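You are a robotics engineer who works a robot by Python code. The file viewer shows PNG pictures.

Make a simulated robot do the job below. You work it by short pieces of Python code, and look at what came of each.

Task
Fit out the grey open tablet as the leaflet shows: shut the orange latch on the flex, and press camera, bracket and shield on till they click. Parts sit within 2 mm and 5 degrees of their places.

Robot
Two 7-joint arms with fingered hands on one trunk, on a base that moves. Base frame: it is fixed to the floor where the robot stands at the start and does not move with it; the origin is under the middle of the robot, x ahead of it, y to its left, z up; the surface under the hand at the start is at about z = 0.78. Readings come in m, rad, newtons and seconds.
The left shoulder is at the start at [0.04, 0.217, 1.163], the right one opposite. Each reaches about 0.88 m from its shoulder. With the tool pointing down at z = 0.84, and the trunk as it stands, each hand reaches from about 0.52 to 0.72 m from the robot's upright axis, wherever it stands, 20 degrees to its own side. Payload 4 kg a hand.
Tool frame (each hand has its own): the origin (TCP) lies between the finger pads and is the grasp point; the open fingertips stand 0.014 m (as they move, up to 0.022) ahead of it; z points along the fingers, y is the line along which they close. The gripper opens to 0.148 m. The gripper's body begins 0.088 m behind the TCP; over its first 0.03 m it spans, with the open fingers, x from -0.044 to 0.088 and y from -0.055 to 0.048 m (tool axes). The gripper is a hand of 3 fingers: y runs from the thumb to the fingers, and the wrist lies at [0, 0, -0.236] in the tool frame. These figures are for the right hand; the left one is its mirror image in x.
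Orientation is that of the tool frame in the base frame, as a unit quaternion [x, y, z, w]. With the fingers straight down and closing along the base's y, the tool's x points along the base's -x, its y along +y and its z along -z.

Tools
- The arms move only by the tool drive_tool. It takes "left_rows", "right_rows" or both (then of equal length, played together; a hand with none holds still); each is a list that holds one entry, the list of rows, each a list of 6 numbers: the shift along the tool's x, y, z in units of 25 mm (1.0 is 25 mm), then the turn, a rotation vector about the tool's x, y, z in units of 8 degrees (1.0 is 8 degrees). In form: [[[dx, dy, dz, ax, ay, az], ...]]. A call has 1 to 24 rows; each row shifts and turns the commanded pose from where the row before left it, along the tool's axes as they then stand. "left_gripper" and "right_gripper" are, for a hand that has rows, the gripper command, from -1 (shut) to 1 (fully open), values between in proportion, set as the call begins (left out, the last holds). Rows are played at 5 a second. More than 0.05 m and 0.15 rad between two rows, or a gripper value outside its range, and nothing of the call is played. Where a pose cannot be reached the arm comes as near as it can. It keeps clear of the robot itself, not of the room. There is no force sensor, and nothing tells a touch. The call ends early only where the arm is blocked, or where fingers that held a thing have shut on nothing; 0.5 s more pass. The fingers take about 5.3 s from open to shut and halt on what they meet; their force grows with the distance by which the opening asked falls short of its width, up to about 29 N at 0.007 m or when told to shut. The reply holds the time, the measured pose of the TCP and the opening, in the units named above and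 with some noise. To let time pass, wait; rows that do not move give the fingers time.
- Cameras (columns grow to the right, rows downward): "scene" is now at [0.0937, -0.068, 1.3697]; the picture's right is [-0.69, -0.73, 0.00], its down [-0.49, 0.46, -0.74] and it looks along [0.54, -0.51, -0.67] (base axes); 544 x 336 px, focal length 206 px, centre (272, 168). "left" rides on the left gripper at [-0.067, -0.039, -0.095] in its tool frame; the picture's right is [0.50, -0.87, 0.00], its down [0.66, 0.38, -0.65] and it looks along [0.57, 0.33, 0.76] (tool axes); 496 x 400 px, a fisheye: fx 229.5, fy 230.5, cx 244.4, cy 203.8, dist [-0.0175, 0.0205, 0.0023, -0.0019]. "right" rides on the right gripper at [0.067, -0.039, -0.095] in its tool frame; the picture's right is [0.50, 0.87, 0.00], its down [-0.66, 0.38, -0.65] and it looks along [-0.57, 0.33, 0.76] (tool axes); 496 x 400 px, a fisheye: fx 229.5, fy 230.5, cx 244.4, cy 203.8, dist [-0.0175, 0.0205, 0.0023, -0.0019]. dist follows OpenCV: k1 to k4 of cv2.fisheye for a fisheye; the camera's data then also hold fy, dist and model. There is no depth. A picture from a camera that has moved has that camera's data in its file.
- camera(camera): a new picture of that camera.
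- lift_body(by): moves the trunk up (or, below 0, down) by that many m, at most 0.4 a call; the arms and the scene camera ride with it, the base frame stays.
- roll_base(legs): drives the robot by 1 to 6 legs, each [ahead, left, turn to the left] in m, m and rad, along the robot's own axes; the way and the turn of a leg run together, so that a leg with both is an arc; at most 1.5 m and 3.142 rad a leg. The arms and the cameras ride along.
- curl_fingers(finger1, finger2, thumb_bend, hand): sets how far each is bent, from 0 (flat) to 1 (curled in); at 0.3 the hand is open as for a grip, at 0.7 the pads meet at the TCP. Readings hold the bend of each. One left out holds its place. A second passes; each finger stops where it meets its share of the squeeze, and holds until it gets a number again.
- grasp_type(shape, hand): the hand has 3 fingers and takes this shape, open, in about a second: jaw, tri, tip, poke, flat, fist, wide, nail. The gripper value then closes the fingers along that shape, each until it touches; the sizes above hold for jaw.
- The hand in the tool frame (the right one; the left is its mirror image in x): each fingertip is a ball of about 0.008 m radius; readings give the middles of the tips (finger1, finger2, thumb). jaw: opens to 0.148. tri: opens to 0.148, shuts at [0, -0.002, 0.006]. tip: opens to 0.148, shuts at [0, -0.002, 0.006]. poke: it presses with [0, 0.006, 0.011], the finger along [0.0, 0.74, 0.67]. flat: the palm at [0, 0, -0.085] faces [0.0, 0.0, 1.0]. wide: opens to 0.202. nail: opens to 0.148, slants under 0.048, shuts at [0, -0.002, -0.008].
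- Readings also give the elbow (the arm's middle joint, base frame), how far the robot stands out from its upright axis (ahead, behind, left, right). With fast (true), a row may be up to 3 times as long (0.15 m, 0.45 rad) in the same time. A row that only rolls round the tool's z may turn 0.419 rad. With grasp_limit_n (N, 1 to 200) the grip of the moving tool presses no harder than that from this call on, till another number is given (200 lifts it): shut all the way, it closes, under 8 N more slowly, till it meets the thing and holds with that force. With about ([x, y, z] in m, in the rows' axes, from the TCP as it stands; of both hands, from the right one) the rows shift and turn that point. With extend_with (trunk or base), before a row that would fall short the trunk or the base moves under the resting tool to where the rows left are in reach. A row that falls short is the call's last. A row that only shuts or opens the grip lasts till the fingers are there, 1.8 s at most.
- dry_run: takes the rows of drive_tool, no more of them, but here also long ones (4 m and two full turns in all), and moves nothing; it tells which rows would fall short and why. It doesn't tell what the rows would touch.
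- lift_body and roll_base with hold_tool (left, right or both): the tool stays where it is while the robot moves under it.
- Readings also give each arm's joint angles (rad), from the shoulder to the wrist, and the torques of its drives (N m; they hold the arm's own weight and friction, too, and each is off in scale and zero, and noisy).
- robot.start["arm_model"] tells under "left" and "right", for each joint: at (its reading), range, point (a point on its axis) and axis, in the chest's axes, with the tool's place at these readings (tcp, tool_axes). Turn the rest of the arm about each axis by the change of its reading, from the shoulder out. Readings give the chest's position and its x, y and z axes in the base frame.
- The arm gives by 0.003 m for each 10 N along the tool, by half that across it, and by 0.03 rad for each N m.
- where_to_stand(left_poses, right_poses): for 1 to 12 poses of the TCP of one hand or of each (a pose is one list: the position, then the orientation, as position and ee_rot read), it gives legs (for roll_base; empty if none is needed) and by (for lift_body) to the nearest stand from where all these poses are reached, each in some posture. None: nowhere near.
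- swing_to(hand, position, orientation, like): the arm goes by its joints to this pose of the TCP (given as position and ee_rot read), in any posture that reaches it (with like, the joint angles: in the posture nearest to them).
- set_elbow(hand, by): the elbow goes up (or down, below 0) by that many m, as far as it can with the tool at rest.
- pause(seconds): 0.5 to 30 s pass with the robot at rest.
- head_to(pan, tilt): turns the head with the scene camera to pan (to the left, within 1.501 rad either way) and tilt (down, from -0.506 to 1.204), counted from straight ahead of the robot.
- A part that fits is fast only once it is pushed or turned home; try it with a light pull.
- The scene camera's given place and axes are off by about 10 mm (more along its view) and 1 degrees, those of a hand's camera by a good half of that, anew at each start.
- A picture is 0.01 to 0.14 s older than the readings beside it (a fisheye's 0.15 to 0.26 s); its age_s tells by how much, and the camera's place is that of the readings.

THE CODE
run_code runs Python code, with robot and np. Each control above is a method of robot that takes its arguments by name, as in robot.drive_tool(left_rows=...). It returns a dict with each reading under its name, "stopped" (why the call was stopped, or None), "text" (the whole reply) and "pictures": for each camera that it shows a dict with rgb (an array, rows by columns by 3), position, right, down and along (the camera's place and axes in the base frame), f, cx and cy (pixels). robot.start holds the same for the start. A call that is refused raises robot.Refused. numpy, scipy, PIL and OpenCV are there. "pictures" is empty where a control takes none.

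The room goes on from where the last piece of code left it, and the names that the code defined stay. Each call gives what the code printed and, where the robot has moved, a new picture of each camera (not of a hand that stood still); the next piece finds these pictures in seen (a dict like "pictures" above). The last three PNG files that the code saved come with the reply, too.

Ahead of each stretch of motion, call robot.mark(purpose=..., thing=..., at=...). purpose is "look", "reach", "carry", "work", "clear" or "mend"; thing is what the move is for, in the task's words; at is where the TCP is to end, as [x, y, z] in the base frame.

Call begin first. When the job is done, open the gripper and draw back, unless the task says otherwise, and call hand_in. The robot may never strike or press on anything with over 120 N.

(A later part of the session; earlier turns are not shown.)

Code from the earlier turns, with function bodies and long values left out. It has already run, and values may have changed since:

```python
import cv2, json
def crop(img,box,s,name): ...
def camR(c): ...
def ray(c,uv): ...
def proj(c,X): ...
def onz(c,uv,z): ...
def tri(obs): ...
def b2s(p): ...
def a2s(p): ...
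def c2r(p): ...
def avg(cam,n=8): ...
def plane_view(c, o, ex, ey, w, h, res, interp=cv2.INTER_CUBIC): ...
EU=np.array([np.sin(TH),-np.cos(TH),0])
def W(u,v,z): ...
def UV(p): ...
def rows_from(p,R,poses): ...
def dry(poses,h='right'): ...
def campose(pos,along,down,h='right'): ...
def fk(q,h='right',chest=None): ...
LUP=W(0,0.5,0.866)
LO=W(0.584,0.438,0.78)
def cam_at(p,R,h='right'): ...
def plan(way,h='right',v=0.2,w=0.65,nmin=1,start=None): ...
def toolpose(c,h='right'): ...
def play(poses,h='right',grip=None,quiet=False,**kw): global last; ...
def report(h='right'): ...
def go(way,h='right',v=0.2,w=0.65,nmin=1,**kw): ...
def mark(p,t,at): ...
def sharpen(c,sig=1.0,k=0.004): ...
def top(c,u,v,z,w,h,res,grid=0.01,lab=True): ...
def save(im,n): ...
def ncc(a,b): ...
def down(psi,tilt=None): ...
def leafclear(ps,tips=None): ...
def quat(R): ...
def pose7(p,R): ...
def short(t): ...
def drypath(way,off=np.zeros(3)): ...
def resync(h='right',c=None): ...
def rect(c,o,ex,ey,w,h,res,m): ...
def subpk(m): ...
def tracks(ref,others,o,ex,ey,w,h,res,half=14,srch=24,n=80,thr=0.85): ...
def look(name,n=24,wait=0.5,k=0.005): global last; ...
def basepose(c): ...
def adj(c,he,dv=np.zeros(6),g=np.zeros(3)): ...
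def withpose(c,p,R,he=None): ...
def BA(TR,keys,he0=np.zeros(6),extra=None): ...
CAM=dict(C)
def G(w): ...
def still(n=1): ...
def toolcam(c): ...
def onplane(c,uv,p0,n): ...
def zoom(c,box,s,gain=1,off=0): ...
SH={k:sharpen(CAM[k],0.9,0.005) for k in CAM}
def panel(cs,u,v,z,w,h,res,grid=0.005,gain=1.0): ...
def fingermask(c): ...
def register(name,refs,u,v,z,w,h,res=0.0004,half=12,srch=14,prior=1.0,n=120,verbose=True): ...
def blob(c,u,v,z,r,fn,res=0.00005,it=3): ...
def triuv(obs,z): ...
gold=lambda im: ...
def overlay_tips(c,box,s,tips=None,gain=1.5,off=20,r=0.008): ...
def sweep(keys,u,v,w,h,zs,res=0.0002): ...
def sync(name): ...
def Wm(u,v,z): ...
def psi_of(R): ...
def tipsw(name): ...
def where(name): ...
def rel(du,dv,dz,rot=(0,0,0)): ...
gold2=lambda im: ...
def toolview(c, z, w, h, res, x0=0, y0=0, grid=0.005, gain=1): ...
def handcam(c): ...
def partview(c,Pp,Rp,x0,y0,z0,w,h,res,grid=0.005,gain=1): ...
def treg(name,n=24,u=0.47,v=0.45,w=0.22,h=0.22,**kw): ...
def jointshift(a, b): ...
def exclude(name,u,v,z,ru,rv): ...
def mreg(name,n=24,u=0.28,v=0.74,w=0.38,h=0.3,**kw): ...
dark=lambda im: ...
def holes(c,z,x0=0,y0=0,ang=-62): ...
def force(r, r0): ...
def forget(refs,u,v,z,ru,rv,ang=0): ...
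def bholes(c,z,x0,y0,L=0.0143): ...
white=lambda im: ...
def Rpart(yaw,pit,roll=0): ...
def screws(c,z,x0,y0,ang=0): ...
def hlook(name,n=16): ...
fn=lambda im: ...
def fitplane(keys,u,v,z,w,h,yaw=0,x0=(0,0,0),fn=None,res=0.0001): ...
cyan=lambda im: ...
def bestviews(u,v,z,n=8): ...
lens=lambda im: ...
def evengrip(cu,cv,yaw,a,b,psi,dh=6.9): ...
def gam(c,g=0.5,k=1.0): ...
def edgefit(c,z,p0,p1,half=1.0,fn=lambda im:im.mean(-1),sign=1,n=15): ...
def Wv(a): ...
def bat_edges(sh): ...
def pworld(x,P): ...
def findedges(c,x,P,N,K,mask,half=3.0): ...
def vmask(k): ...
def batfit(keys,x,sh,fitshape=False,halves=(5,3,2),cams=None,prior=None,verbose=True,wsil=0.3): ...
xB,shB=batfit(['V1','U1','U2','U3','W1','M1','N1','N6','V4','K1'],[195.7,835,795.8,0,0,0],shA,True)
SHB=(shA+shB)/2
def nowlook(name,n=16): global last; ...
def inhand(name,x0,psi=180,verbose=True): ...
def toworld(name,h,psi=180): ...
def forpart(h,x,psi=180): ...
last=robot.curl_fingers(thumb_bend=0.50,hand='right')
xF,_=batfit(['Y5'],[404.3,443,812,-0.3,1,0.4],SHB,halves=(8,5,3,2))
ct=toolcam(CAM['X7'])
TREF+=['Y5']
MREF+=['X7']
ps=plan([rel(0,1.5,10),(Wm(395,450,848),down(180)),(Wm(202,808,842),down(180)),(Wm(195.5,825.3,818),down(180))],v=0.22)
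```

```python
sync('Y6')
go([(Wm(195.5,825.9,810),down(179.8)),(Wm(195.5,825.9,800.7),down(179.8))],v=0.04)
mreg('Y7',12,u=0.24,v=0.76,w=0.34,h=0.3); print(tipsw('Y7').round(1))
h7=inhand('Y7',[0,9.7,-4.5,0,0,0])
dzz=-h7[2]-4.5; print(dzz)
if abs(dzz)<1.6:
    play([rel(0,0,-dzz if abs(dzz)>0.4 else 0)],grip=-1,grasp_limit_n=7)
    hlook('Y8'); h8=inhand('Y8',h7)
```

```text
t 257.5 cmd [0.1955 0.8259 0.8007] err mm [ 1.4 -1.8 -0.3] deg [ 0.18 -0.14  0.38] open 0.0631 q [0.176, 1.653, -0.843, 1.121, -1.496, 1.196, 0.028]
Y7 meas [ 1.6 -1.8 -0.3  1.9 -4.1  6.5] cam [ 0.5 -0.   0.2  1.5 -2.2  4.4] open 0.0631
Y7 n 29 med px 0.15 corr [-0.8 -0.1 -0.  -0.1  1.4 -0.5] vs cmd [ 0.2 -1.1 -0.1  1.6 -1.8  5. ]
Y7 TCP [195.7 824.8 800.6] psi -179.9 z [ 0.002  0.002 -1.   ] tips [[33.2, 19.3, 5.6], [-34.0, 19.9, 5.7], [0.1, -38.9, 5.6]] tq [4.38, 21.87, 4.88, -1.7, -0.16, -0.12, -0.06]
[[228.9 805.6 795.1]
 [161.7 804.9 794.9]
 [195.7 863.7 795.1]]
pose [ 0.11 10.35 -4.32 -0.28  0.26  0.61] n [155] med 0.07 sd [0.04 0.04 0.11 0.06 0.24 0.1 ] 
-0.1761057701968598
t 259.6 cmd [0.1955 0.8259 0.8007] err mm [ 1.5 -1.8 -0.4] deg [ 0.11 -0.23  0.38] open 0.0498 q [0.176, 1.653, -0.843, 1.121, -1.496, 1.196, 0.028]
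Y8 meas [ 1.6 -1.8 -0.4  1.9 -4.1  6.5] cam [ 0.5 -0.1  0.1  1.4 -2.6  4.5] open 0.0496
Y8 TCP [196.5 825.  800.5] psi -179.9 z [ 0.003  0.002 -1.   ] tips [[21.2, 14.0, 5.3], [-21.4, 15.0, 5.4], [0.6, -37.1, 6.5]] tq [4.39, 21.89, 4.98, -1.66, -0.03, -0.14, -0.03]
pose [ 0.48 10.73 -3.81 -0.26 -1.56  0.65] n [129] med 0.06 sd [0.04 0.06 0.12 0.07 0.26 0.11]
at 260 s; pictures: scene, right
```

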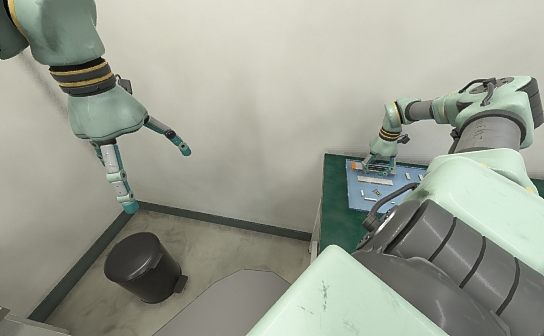

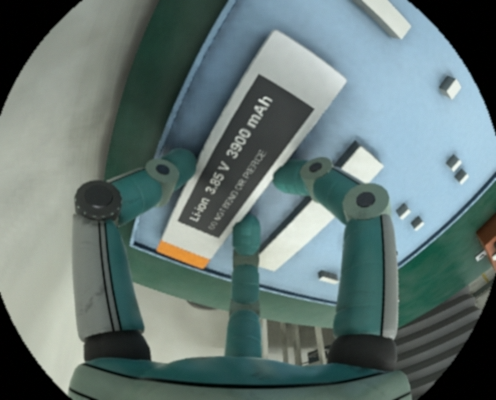

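```python
sync('Y7'); forget(MREF,195.5,835.2,795,85,24)
mark('carry','second battery',Wm(403.7,378,825.5))
play([rel(0,0,5),rel(0,-1,13)])
if last['right_opening']>0.046 and not last['stopped']:
    Rn=down(179.9,(-5.3,0,0))
    ps=plan([(Wm(203,808,838),down(180)),(Wm(396,396,847),Rn),(Wm(403.7,378,833),Rn)],v=0.22)
    print(len(ps),short(dry(ps)))
    play(ps)
    treg('Z1',16,u=0.42,v=0.445,w=0.3,h=0.2); print(tipsw('Z1').round(1))
    h1=inhand('Z1',h8); print(toworld('Z1',h1).round(2))
    batfit(['Z1'],xF,SHB); batfit(['Z1','Y5'],xF,SHB)
```

```text
t 260.9 cmd [0.1957 0.8238 0.8136] err mm [-1.3 -1.8 -0. ] deg [ 0.02 -0.13  0.09] open 0.0496 q [0.18, 1.682, -0.848, 1.147, -1.484, 1.203, 0.031]
14 every row is in reach
t 264.8 cmd [0.4037 0.378  0.833 ] err mm [-2.1 -1.3 -0.3] deg [ 0.16 -0.04 -0.14] open 0.0496 q [0.763, 2.456, -2.44, 2.117, -1.218, 0.227, -0.14]
Z1 meas [-2.  -1.3 -0.2  2.9 -0.7 -2.4] cam [-1.6  0.7 -1.1  1.8  0.9 -4.8] open 0.0496
Z1 n 125 med px 0.08 corr [-0.2 -1.3  0.2 -0.9  1.2  0.4] vs cmd [-2.  -1.6 -0.5  1.4  1.4 -3.2]
Z1 TCP [401.7 376.4 832.5] psi 179.7 z [-0.002 -0.091 -0.996] tips [[21.2, 14.0, 5.3], [-20.6, 14.8, 4.8], [0.6, -37.1, 6.5]] tq [-9.22, 10.28, 0.53, -0.4, -0.11, -0.06, 0.02]
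[[422.8 361.9 828.5]
 [381.  361.3 829.1]
 [402.4 412.7 822.7]]
pose [ 0.5  10.77 -3.76 -0.36 -1.91  1.18] n [129] med 0.06 sd [0.04 0.06 0.11 0.08 0.28 0.11] 
[402.21 386.77 827.8   -0.63  -7.13   1.21]
pose [404.42 442.98 810.23  -0.34   0.76  -0.05] n [107] med 0.07 sd [0.06 0.1  0.85 0.13 2.2  0.49] 
pose [404.43 442.81 811.31  -0.37  -0.21   0.45] n [107, 156] med 0.14 sd [0.03 0.03 0.07 0.06 0.31 0.07]
at 265 s; pictures: scene, right
```

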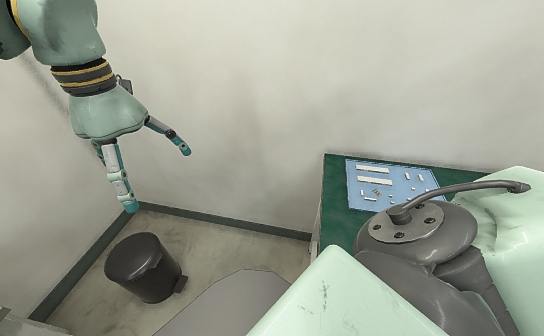

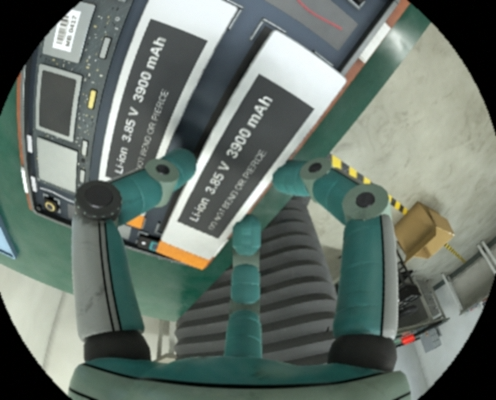

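```python
sync('Z1')
tgt=forpart(h1,[404.25,389.2,820.0,-0.25,-7.1,0.5]); print(UV(tgt[0])*1000)
go([tgt],v=0.02,nmin=3,grasp_limit_n=3.5)
treg('Z2',16,u=0.42,v=0.445,w=0.3,h=0.2); print(tipsw('Z2').round(1))
h2=inhand('Z2',h1); w2=toworld('Z2',h2); print(w2.round(2))
save(np.hstack([panel(['Z2'],0.478,0.389,z,0.04,0.06,0.0001,gain=1.1) for z in (w2[2]/1000-0.003,0.8097)]),'a')
```

```text
[403.7367 378.8131 824.7155]
t 266.4 cmd [0.4037 0.3788 0.8247] err mm [0.2 0.  0.1] deg [ 0.13 -0.04 -0.07] open 0.051 q [0.756, 2.414, -2.463, 2.107, -1.223, 0.173, -0.098]
Z2 meas [ 0.3  0.1  0.2  2.3 -0.6 -1.3] cam [-1.4  2.4  1.5 -0.2  2.3 -0.9] open 0.0508
Z2 n 118 med px 0.08 corr [ 0.4 -1.4 -0.3 -1.4  2.1  0.3] vs cmd [-0.1 -0.2  0.6 -0.3  2.9 -0.8]
Z2 TCP [403.6 378.7 825.3] psi -179.9 z [ 0.008 -0.091 -0.996] tips [[22.0, 14.6, 4.1], [-21.9, 15.3, 3.8], [0.6, -37.1, 6.5]] tq [-8.25, 10.37, 0.06, -0.29, -0.11, 0.01, -0.03]
[[425.7 363.8 822.7]
 [381.8 363.  822.7]
 [404.2 415.  815.4]]
pose [ 0.51 11.15 -3.81 -0.58 -2.2   0.83] n [134] med 0.09 sd [0.04 0.05 0.12 0.07 0.28 0.11] 
[404.11 389.41 820.47  -0.5   -7.41   0.3 ]
at 267 s; pictures: scene, right, a.png
```

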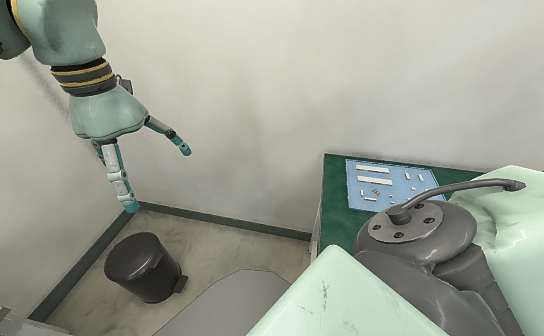

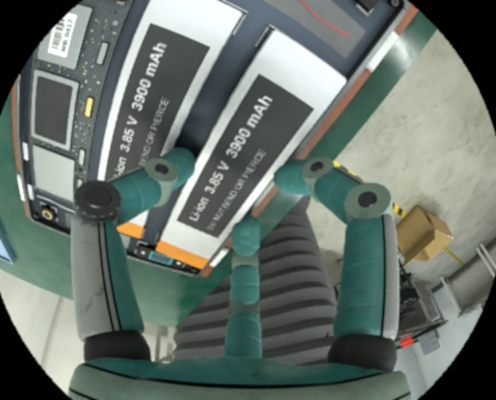

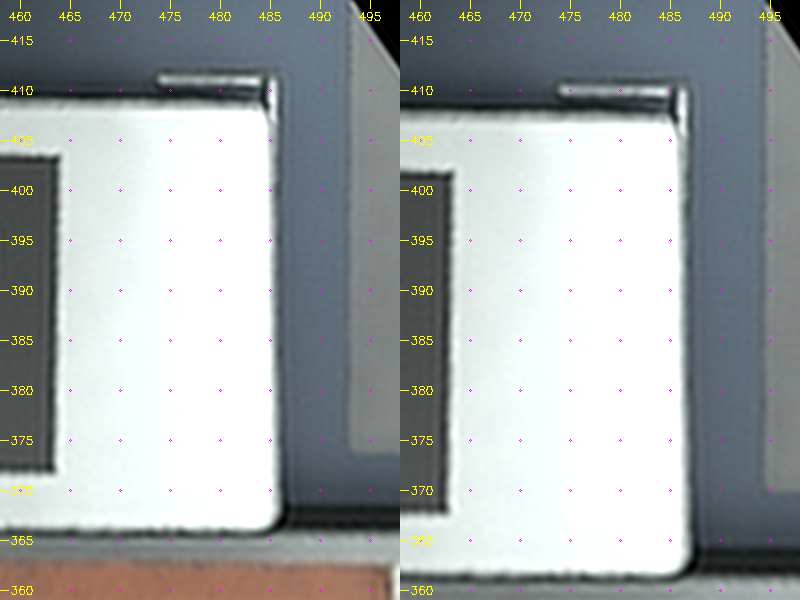

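```python
sync('Z2')
tgt=forpart(h2,[404.15,388.5,819.8,-0.35,-6.0,0.4])
play([tgt])
treg('Z3',16,u=0.42,v=0.445,w=0.3,h=0.2); print(tipsw('Z3').round(1))
h3=inhand('Z3',h2); w3=toworld('Z3',h3); print(w3.round(2))
if abs(w3[0]-404.15)<0.35 and abs(w3[1]-388.55)<0.4 and abs(w3[3]+0.35)<0.25:
    mark('clear','second battery',Wm(403.7,378,840))
    last=robot.curl_fingers(thumb_bend=0.525,hand='right')
    treg('Z4',16,u=0.42,v=0.445,w=0.3,h=0.2); print(tipsw('Z4').round(1))
    xN,_=batfit(['Z4'],[404.1,389.4,812,-0.3,0,0.4],SHB,halves=(8,5,3,2))
    save(np.hstack([panel(['Z4'],u,0.389,0.8105,0.04,0.06,0.0001,gain=1.1) for u in (0.478,0.328)]),'a')
```

```text
t 267.6 cmd [0.4037 0.3776 0.8243] err mm [-1.7 -1.  -0.9] deg [ 0.05 -0.3  -0.4 ] open 0.0513 q [0.757, 2.419, -2.48, 2.117, -1.227, 0.131, -0.084]
Z3 meas [-1.9 -0.9 -1.   0.9 -5.3 -6.9] cam [-1.1  3.1  1.3 -0.3 -1.5 -4.6] open 0.0513
Z3 n 124 med px 0.08 corr [ 0.7 -0.9  0.5 -0.3  1.6  1.9] vs cmd [-0.7  0.2  0.7 -0.  -1.8 -3.8]
Z3 TCP [402.9 377.8 825. ] psi -180.0 z [ 0.009 -0.066 -0.998] tips [[22.0, 14.6, 4.1], [-21.8, 14.9, 3.8], [0.4, -38.8, 6.0]] tq [-8.63, 9.45, -0.4, -0.08, -0.12, 0.07, 0.0]
[[425.  363.  822.1]
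 [381.2 362.7 822. ]
 [403.4 416.1 816.5]]
pose [ 0.73 11.34 -3.72 -0.54 -2.52  1.43] n [133] med 0.1 sd [0.04 0.05 0.12 0.07 0.28 0.12] 
[403.69 388.9  820.56  -0.54  -6.32   0.9 ]
at 268 s; pictures: scene
```

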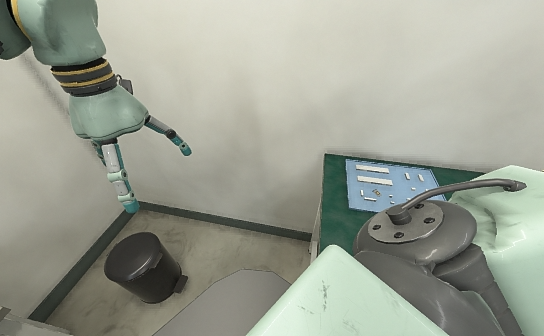

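```python
play([rel(0.45,-0.3,0.2,(0,0,0.15))])
treg('Z3b',16,u=0.42,v=0.445,w=0.3,h=0.2)
h3=inhand('Z3b',h2); w3=toworld('Z3b',h3); print(w3.round(2))
if abs(w3[0]-404.15)<0.45 and abs(w3[1]-388.6)<0.55 and abs(w3[3]+0.3)<0.3:
    mark('clear','second battery',Wm(403.7,378,840))
    last=robot.curl_fingers(thumb_bend=0.515,hand='right')
    treg('Z4',16,u=0.42,v=0.445,w=0.3,h=0.2); print(tipsw('Z4').round(1))
    xN,_=batfit(['Z4'],[404.1,389.4,812,-0.3,0,0.4],SHB,halves=(8,5,3,2))
    save(np.hstack([panel(['Z4'],u,0.389,0.8105,0.04,0.06,0.0001,gain=1.1) for u in (0.478,0.328)]),'a')
```

```text
t 268.6 cmd [0.4041 0.3773 0.8245] err mm [-2.1 -0.9 -1.2] deg [-0.06 -0.05  0.09] open 0.0515 q [0.763, 2.424, -2.478, 2.114, -1.23, 0.143, -0.096]
Z3b meas [-2.1 -0.9 -1.2 -1.1 -0.9  1.5] cam [-2.   2.  -0.2 -1.9  1.  -1. ] open 0.0515
Z3b n 125 med px 0.08 corr [ 1.1 -0.4  1.2 -1.4  1.5  0.5] vs cmd [-1.   0.2  0.5 -2.9  1.5  0.7]
Z3b TCP [403.1 377.6 825. ] psi -179.6 z [ 0.006 -0.069 -0.998] tips [[22.0, 14.6, 4.1], [-21.0, 14.2, 3.6], [0.4, -38.8, 6.0]] tq [-8.56, 10.16, -0.45, -0.3, -0.18, 0.1, -0.05]
pose [ 0.67 11.4  -3.73 -0.69 -2.69  1.36] n [134] med 0.09 sd [0.04 0.05 0.12 0.07 0.28 0.11] 
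[403.74 388.69 820.5   -0.26  -6.65   1.01]
Z4 meas [-1.2 -1.1  0.1 -0.8 -3.7  1.6] cam [-1.5  0.5  1.2 -2.7 -1.5 -1.2] open 0.0443
Z4 n 119 med px 0.09 corr [ 0.5 -0.9 -0.1 -1.2  3.4  0.6] vs cmd [-0.9 -1.2  0.6 -3.   0.8  0.8]
Z4 TCP [403.2 376.1 825.1] psi -179.6 z [ 0.007 -0.069 -0.998] tips [[22.0, 11.9, 4.1], [-20.7, 13.2, 4.7], [-0.3, -43.0, 5.7]] tq [-8.68, 9.27, 0.58, -0.88, -0.12, -0.6, 0.09]
[[425.4 364.1 822. ]
 [382.7 362.5 821.2]
 [402.6 418.6 816.4]]
pose [403.74 389.95 812.4   -0.13   3.85   0.6 ] n [159] med 0.07 sd [0.04 0.05 0.14 0.08 0.25 0.13]
at 271 s; pictures: scene, right, a.png
```

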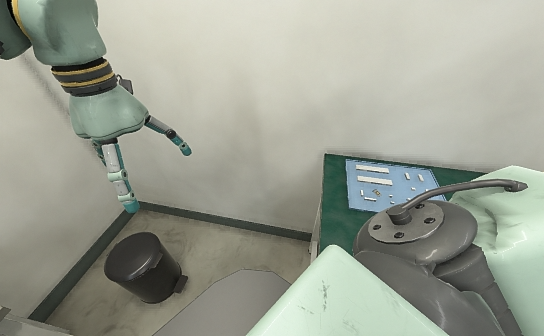

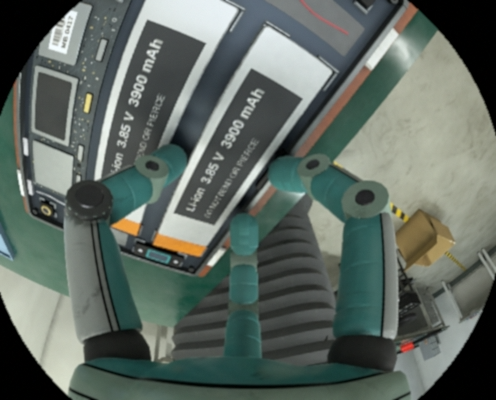

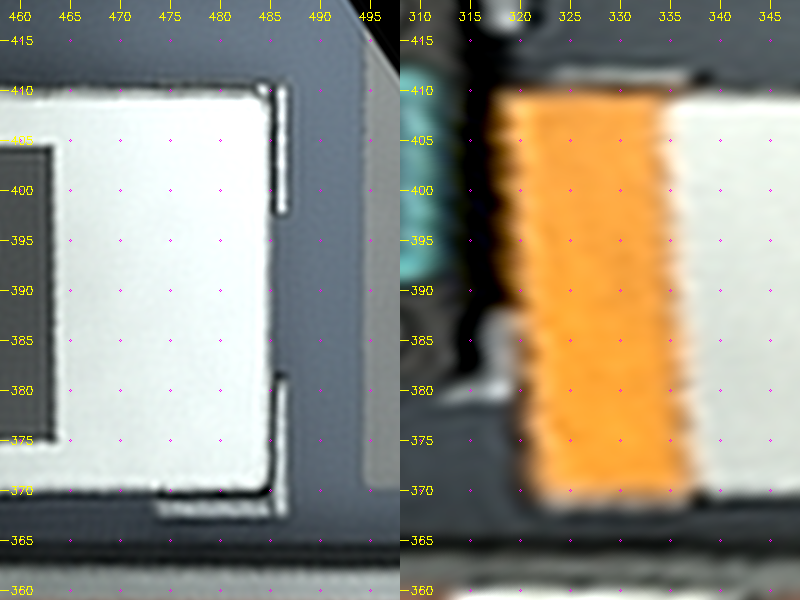

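```python
sync('Z4')
mark('work','second battery',Wm(407.2,371.7,825.9))
go([rel(1,-1.5,0.7),rel(4,-4.4,0.7)],v=0.012,nmin=3)
treg('Z5',16,u=0.42,v=0.445,w=0.3,h=0.2); print(tipsw('Z5').round(1))
xN,_=batfit(['Z5'],[404.1,389.4,812,-0.3,1,0.4],SHB,halves=(8,5,3,2))
save(np.hstack([panel(['Z5'],u,0.389,0.8105,0.04,0.06,0.0001,gain=1.1) for u in (0.478,0.328)]),'a')
```

```text
t 271.8 cmd [0.4072 0.3717 0.8258] err mm [-1.   1.8 -0.8] deg [ 0.13 -0.26  0.05] open 0.0456 q [0.778, 2.44, -2.491, 2.108, -1.234, 0.154, -0.117]
Z5 meas [-0.9  1.6 -0.8  2.2 -4.5  0.8] cam [-0.9  3.7 -0.3  2.  -2.5  0.3] open 0.0456
Z5 n 90 med px 0.09 corr [ 0.3 -1.5  0.  -1.6  2.9 -0.3] vs cmd [-0.6  1.2 -0.5  0.5 -0.6  0.2]
Z5 TCP [406.7 372.9 825.3] psi -179.5 z [ 0.007 -0.069 -0.998] tips [[22.0, 11.9, 4.1], [-20.7, 13.2, 4.7], [0.2, -44.7, 6.2]] tq [-9.03, 9.47, -0.42, -0.46, -0.18, -0.02, -0.02]
[[428.8 360.9 822.1]
 [386.1 359.2 821.4]
 [406.5 417.  816. ]]
pose [403.87 388.87 811.18  -0.58   0.15   0.66] n [161] med 0.06 sd [0.04 0.05 0.13 0.06 0.26 0.11]
at 272 s; pictures: scene, right, a.png
```

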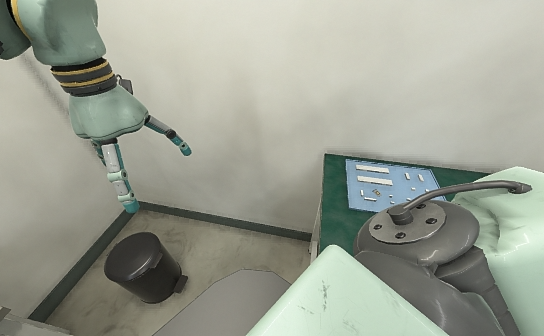

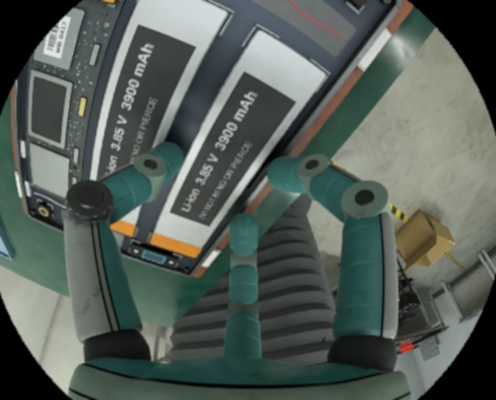

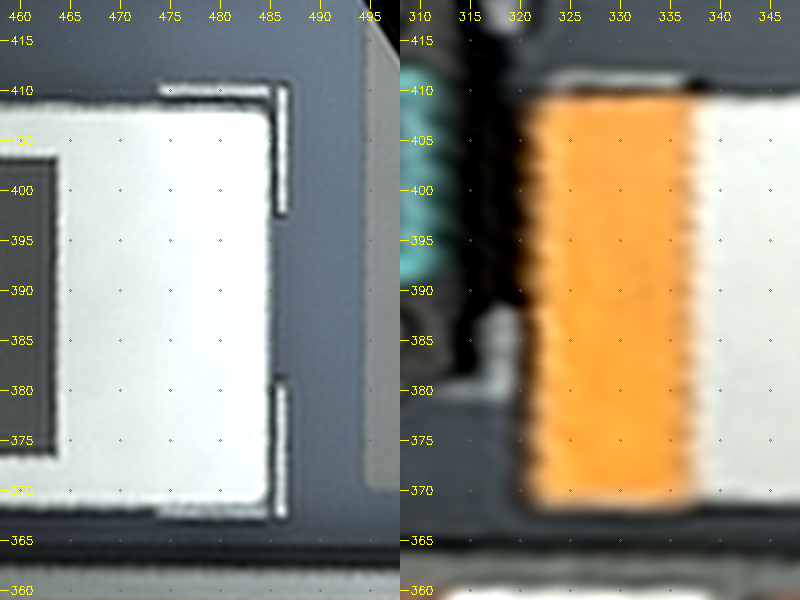

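```python
forget(TREF,403.9,389,810.5,80,19.5); TREF+=['Z5']
for a in bestviews(200,712,786,20): print(a)
ks=['V1','V2','U1','U2','X1','X6','X7','W1']
save(np.vstack([panel(ks[i:i+4],0.200,0.713,0.786,0.04,0.04,0.0001,0.005,gain=1.0) for i in (0,4)]),'a')
for a in bestviews(546,508,810,25): print(a)
```

```text
(106, 'V2', [-10.0, -44.0, 96.0])
(108, 'V3', [-12.0, -44.0, 97.0])
(118, 'U4', [33.0, -57.0, 97.0])
(118, 'V1', [-10.0, -43.0, 109.0])
(119, 'U3', [19.0, -64.0, 99.0])
(121, 'V4', [-10.0, -44.0, 113.0])
(124, 'U1', [13.0, -63.0, 106.0])
(124, 'U2', [54.0, -48.0, 100.0])
(127, 'X5', [67.0, 24.0, 105.0])
(129, 'X2', [66.0, 23.0, 108.0])
(141, 'U7', [75.0, -43.0, 111.0])
(152, 'X1', [66.0, 22.0, 135.0])
(156, 'X8', [68.0, 83.0, 113.0])
(161, 'X6', [71.0, 25.0, 142.0])
(164, 'X10', [68.0, 84.0, 124.0])
(169, 'W3', [139.0, -14.0, 95.0])
(170, 'W2', [139.0, -14.0, 96.0])
(175, 'W1', [139.0, -13.0, 106.0])
(199, 'Y8', [66.0, 150.0, 112.0])
(215, 'S3', [151.0, -131.0, 79.0])
(158, 'P7', [-87.0, -90.0, 96.0])
(159, 'P6', [-87.0, -90.0, 98.0])
(162, 'P5', [-89.0, -90.0, 101.0])
(167, 'P3', [30.0, -129.0, 101.0])
(170, 'K14', [-25.0, -117.0, 120.0])
(170, 'P2', [31.0, -130.0, 105.0])
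(173, 'P8', [-101.0, -72.0, 121.0])
(175, 'K9', [-18.0, -134.0, 111.0])
(179, 'P1', [30.0, -131.0, 118.0])
(180, 'P4', [-105.0, -91.0, 114.0])
(206, 'T1', [-75.0, -119.0, 151.0])
(244, 'T2', [-186.0, -33.0, 154.0])
(245, 'T3', [-186.0, -35.0, 154.0])
(291, 'U11', [-238.0, -116.0, 121.0])
(315, 'U10', [-242.0, -175.0, 100.0])
(315, 'U9', [-242.0, -175.0, 101.0])
(319, 'U8', [-241.0, -177.0, 110.0])
(323, 'C1', [212.0, -89.0, 228.0])
(444, 'B1', [375.0, -157.0, 179.0])
(482, 'R1', [-206.0, -164.0, 404.0])
at 272 s; pictures: a.png
```

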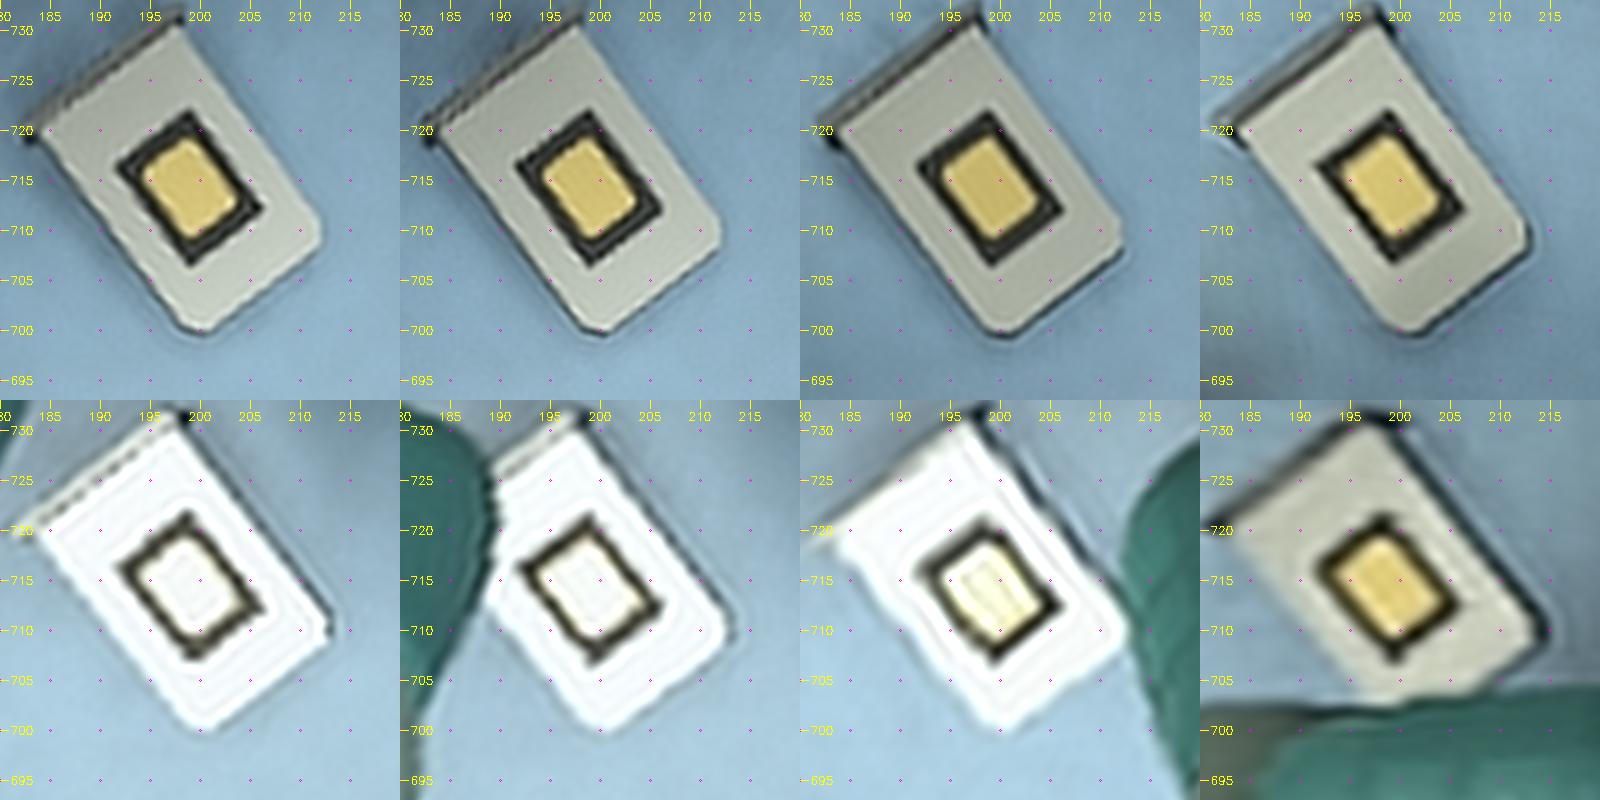

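```python
x=fitplane(['V1','U2','X1','X7','W1'],199,714.2,786,0.012,0.016,36)
Rs=Rpart(36,x[1],x[2]); Ps=Wm(199,714.2,786+x[0])
ks=['V2','U4','U2','W1','X1','X2','X8','Y6']
save(np.vstack([np.hstack([partview(SH[k],Ps,Rs,0,0.001,0,0.028,0.036,0.00007,0.002,0.95) for k in ks[i:i+4]]) for i in (0,4)]),'a')
for k in ks: print(k,(UV(Rs.inv().apply(CAM[k]['position']-Ps))*1000).round())
ks=['P7','P3','K14','P2','P8','T2','C1','B1']
save(np.vstack([panel(ks[i:i+4],0.537,0.508,0.8114,0.056,0.044,0.00014,0.005,gain=1.0) for i in (0,4)]),'b')
print(sweep(['V1','U2','X1'],0.222,0.727,0.015,0.015,np.arange(0.781,0.787,0.0001)),sweep(['V1','U2','X7'],0.18,0.695,0.025,0.015,np.arange(0.781,0.787,0.0001)))
```

```text
z 786.16 pitch 2.4 roll 0.2 cost 0.092
V2 [-35. -28.  97.]
U4 [ -7. -64. 100.]
U2 [ 15. -69. 103.]
W1 [103. -90. 110.]
X1 [ 65. -17. 136.]
X2 [ 66. -18. 109.]
X8 [103.  29. 112.]
Y6 [142.  88. 127.]
(np.float64(0.787), np.float64(0.717)) (np.float64(0.7836), np.float64(0.51))
at 272 s; pictures: a.png, b.png
```

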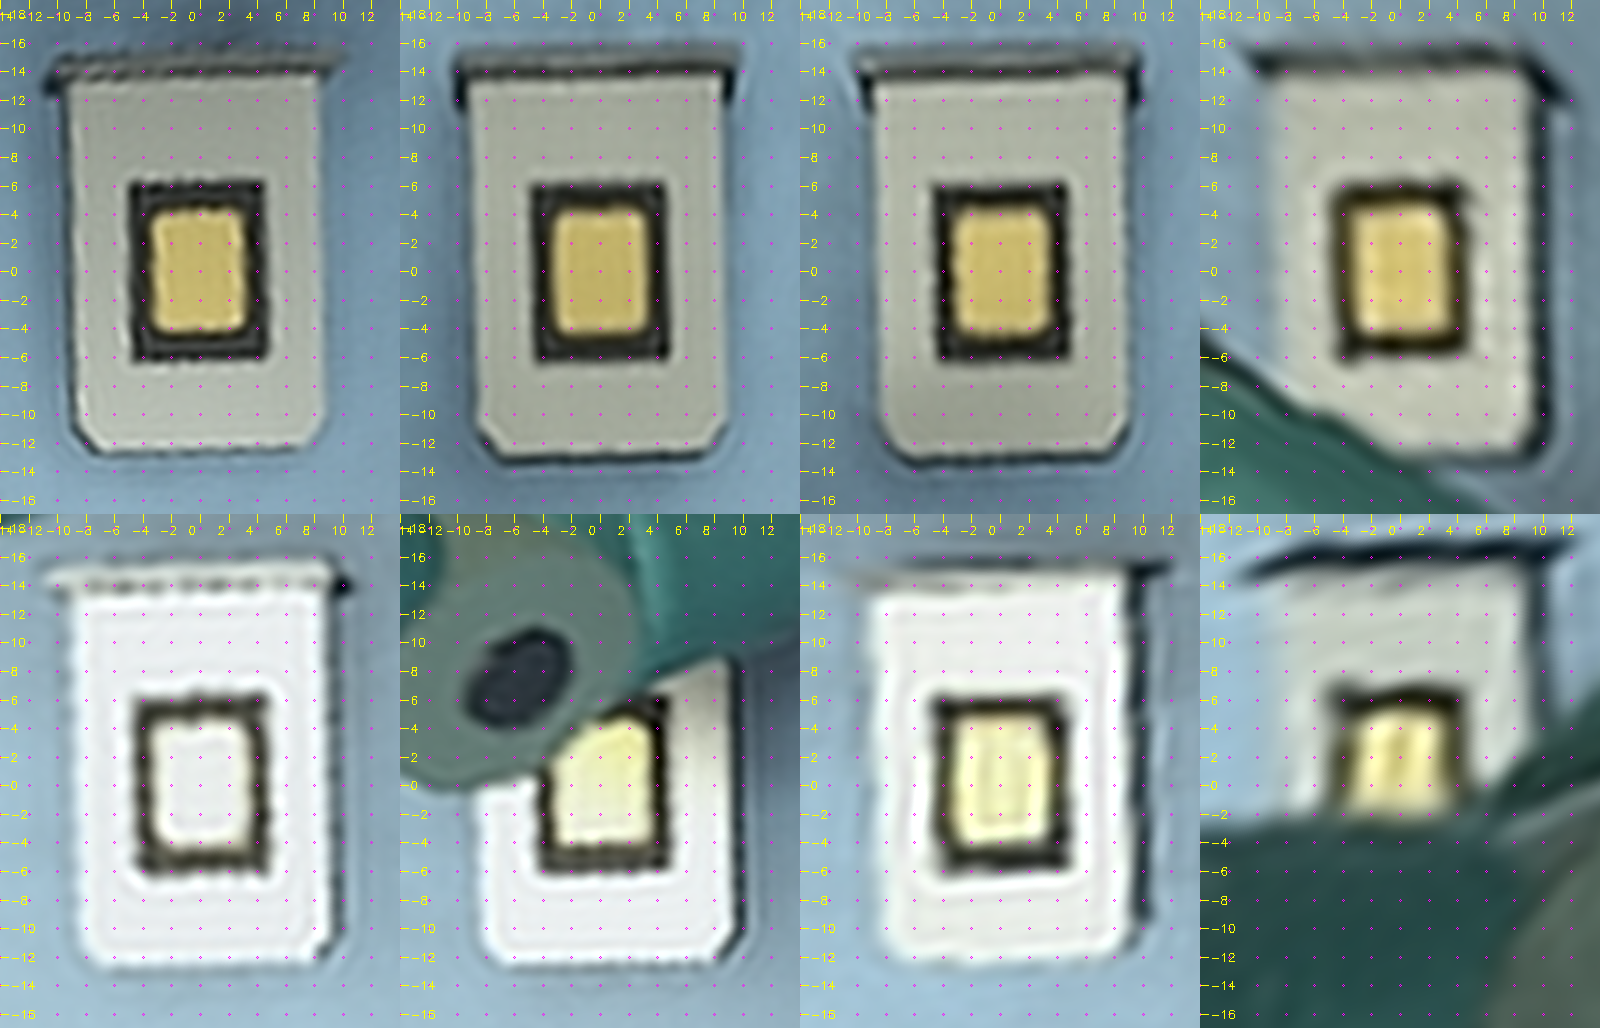

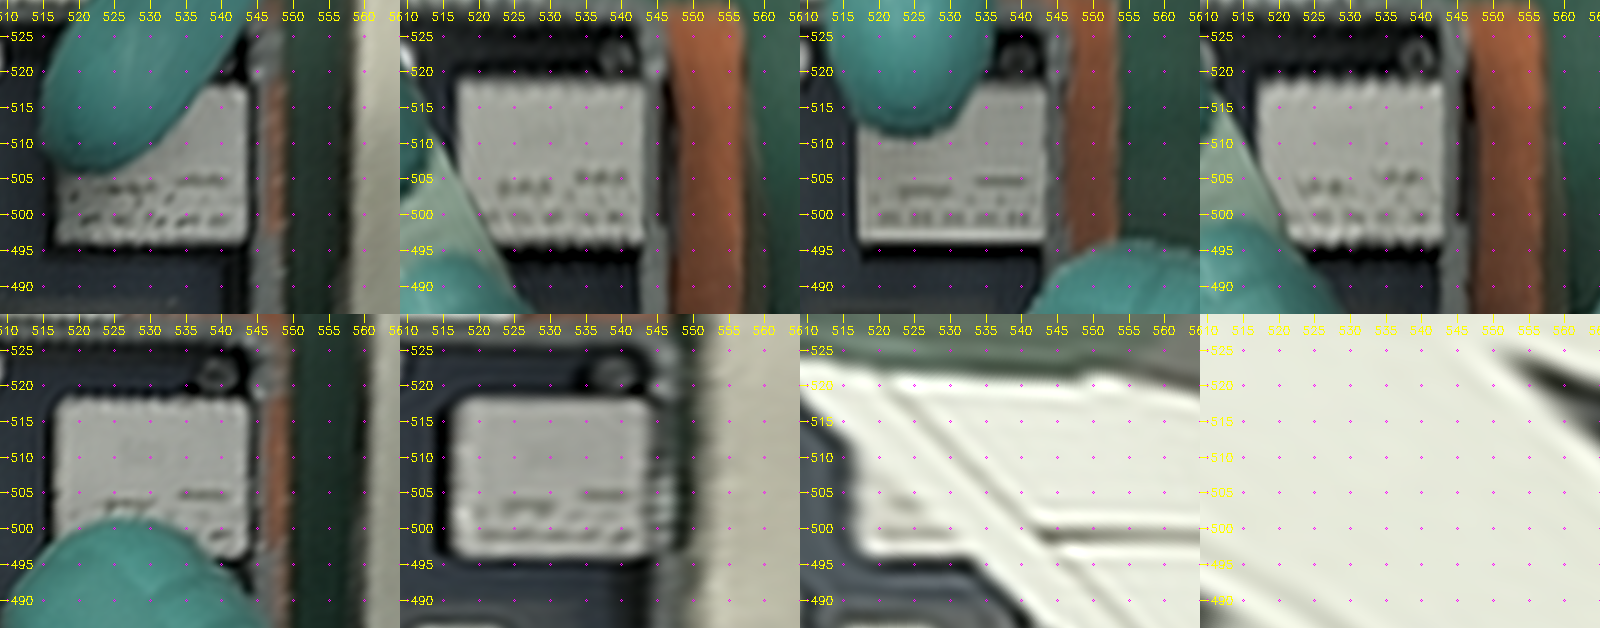

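```python
print(UV(LO),UV(LUP))
def edgeov(k):
    c=SH[k]; im=cv2.resize(np.clip(c['rgbf'],0,255).astype(np.uint8),None,fx=1.5,fy=1.5,interpolation=cv2.INTER_CUBIC)
    for s in np.arange(0,0.313,0.02):
        q=proj(c,LO+s*LUP)[0]; cv2.circle(im,tuple(((q+.5)*1.5-.5).round().astype(int)),2,(255,0,0),-1)
    cv2.putText(im,k,(10,30),0,1,(255,255,0),2); return im
ks=['T2','P8','P2','K14']
save(np.vstack([np.hstack([edgeov(k) for k in ks[i:i+2]]) for i in (0,2)]),'a')
ks=['R1','C1','Q4','K1']
save(np.vstack([np.hstack([edgeov(k) for k in ks[i:i+2]]) for i in (0,2)]),'b')
```

```text
[0.584 0.438 0.78 ] [-0.     0.5    0.866]
at 272 s; pictures: a.png, b.png
```

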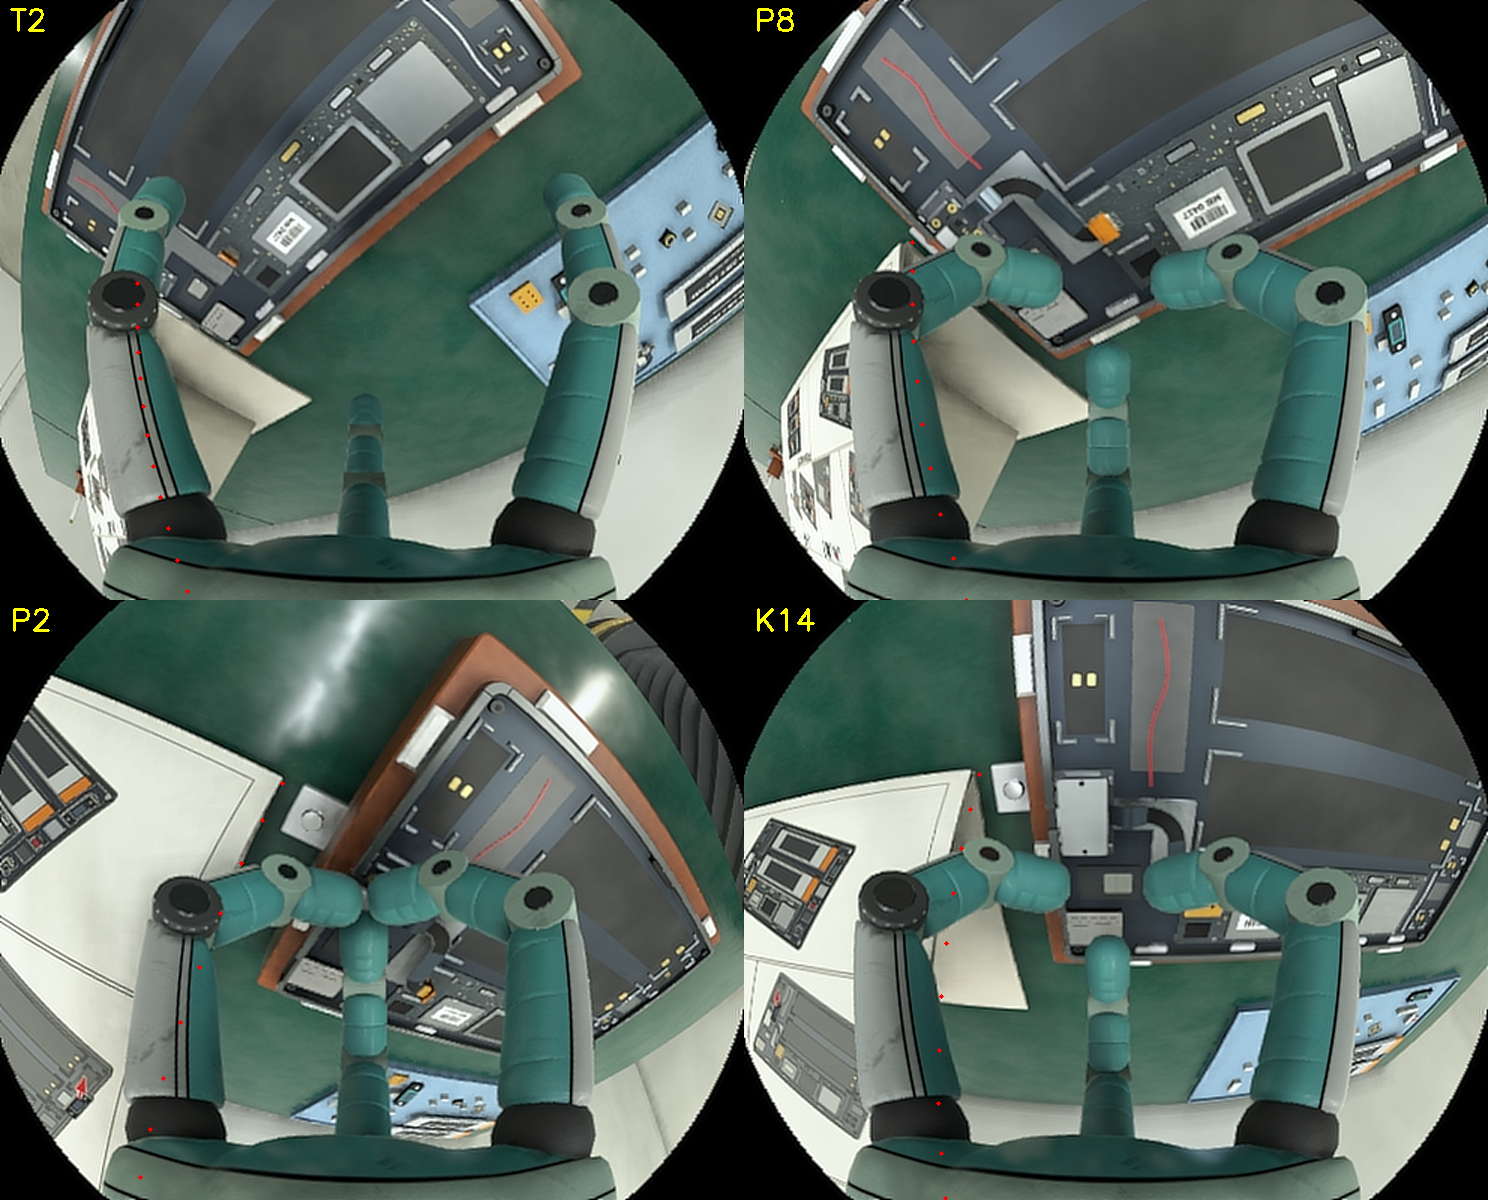

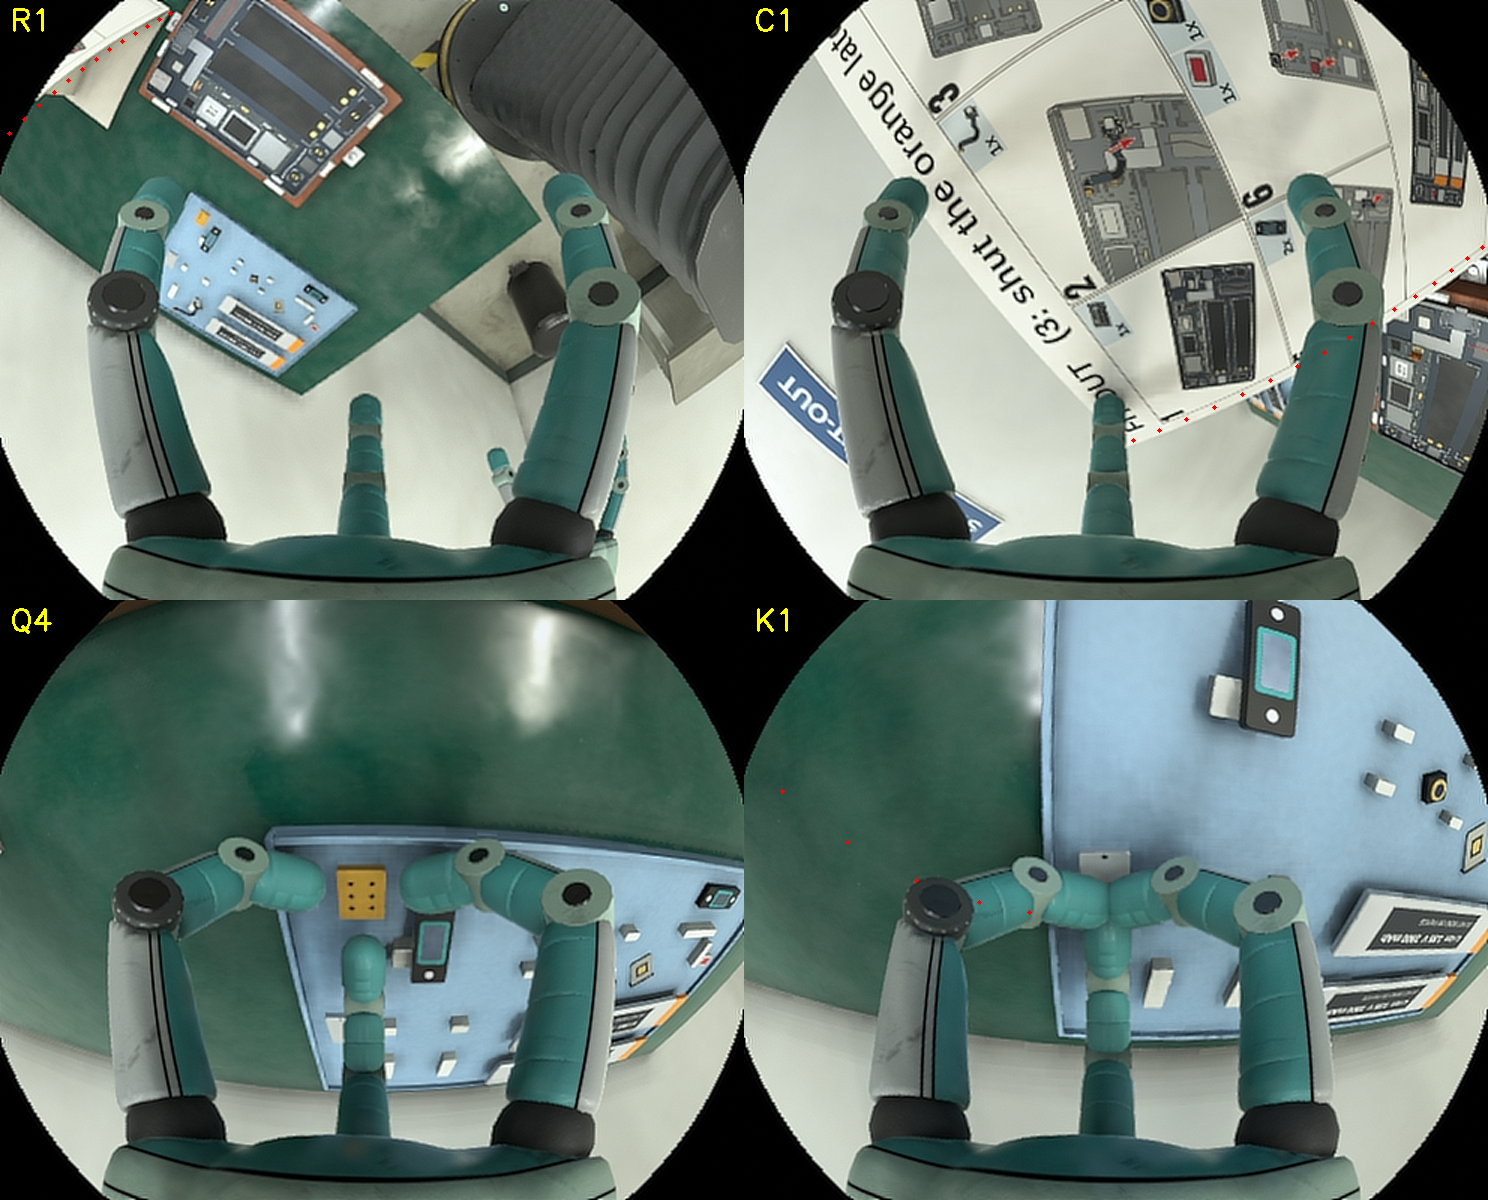

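```python
for k,px in [('T2',(310,402)),('T2',(251,434)),('P8',(1017-744,440)),('K14',(1028-744,1009-600))]:
    print(k,(UV(onz(CAM[k],(np.array([px])+.5)/1.5-.5,0.781)[0])*1000).round(1))
def leafview(k,dn=0):
    N=np.cross(EU,LUP)
    im=plane_view(SH[k],LO+0.0*EU+0.11*LUP+dn*N,EU,-LUP,0.06,0.24,0.0003,cv2.INTER_CUBIC).copy()
    for s in range(0,230,20): 
        y=int(round((0.23-s/1000)/0.0003)); cv2.putText(im,str(s),(2,y),0,.4,(255,255,0))
        for du in (-10,0,10): cv2.circle(im,(int(100+du/0.3),y),1 if du else 2,(255,0,0),-1)
    cv2.putText(im,k,(70,15),0,.5,(255,0,255)); return im
cand=[]
for s in (0.06,0.1,0.14,0.18):
    p=UV(LO+s*LUP)*1000; b=bestviews(*p,10); print(s,[(a[1],a[2]) for a in b])
ks=['K14','K9','P2','P8','P4','T1','Q16','C1']
save(np.hstack([leafview(k) for k in ks]),'a')
```

```text
T2 [597.5 628.3 781. ]
T2 [709.6 623.6 781. ]
P8 [693.6 626.1 781. ]
K14 [591.2 628.7 781. ]
0.06 [('Q12', [-104.0, -63.0, 75.0]), ('Q13', [-104.0, -63.0, 75.0]), ('Q11', [-105.0, -63.0, 77.0]), ('Q14', [-104.0, -64.0, 77.0]), ('Q15', [-104.0, -63.0, 76.0]), ('Q10', [-107.0, -64.0, 86.0]), ('Q16', [-107.0, -51.0, 97.0]), ('S6', [-58.0, -136.0, 79.0]), ('S7', [-58.0, -137.0, 78.0]), ('S5', [-56.0, -139.0, 87.0])]
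0.1 [('Q13', [-104.0, -83.0, 40.0]), ('Q11', [-105.0, -83.0, 42.0]), ('Q12', [-104.0, -83.0, 41.0]), ('Q14', [-104.0, -84.0, 42.0]), ('Q15', [-104.0, -83.0, 42.0]), ('Q16', [-107.0, -71.0, 63.0]), ('S5', [-56.0, -159.0, 53.0]), ('A1', [116.0, -161.0, 149.0]), ('C1', [174.0, -69.0, 171.0]), ('M0', [-292.0, 33.0, 97.0])]
0.14 [('Q16', [-107.0, -91.0, 28.0]), ('Q10', [-107.0, -104.0, 16.0]), ('A1', [116.0, -181.0, 114.0]), ('M0', [-292.0, 13.0, 62.0]), ('X2', [-318.0, 227.0, -7.0]), ('X5', [-317.0, 228.0, -10.0]), ('X3', [-318.0, 228.0, -8.0]), ('X4', [-318.0, 228.0, -8.0]), ('V2', [-394.0, 160.0, -20.0]), ('V3', [-396.0, 160.0, -18.0])]
0.18 [('Y1', [-111.0, -63.0, -8.0]), ('Y2', [-109.0, -64.0, -15.0]), ('Y3', [-111.0, -63.0, -15.0]), ('Y4', [-111.0, -62.0, -15.0]), ('Y5', [-108.0, -70.0, -15.0]), ('Z1', [-112.0, -106.0, -10.0]), ('Z5', [-108.0, -111.0, -15.0]), ('K6', [-188.0, 145.0, -53.0]), ('K7', [-188.0, 145.0, -54.0]), ('A1', [116.0, -201.0, 80.0])]
at 272 s; pictures: a.png
```

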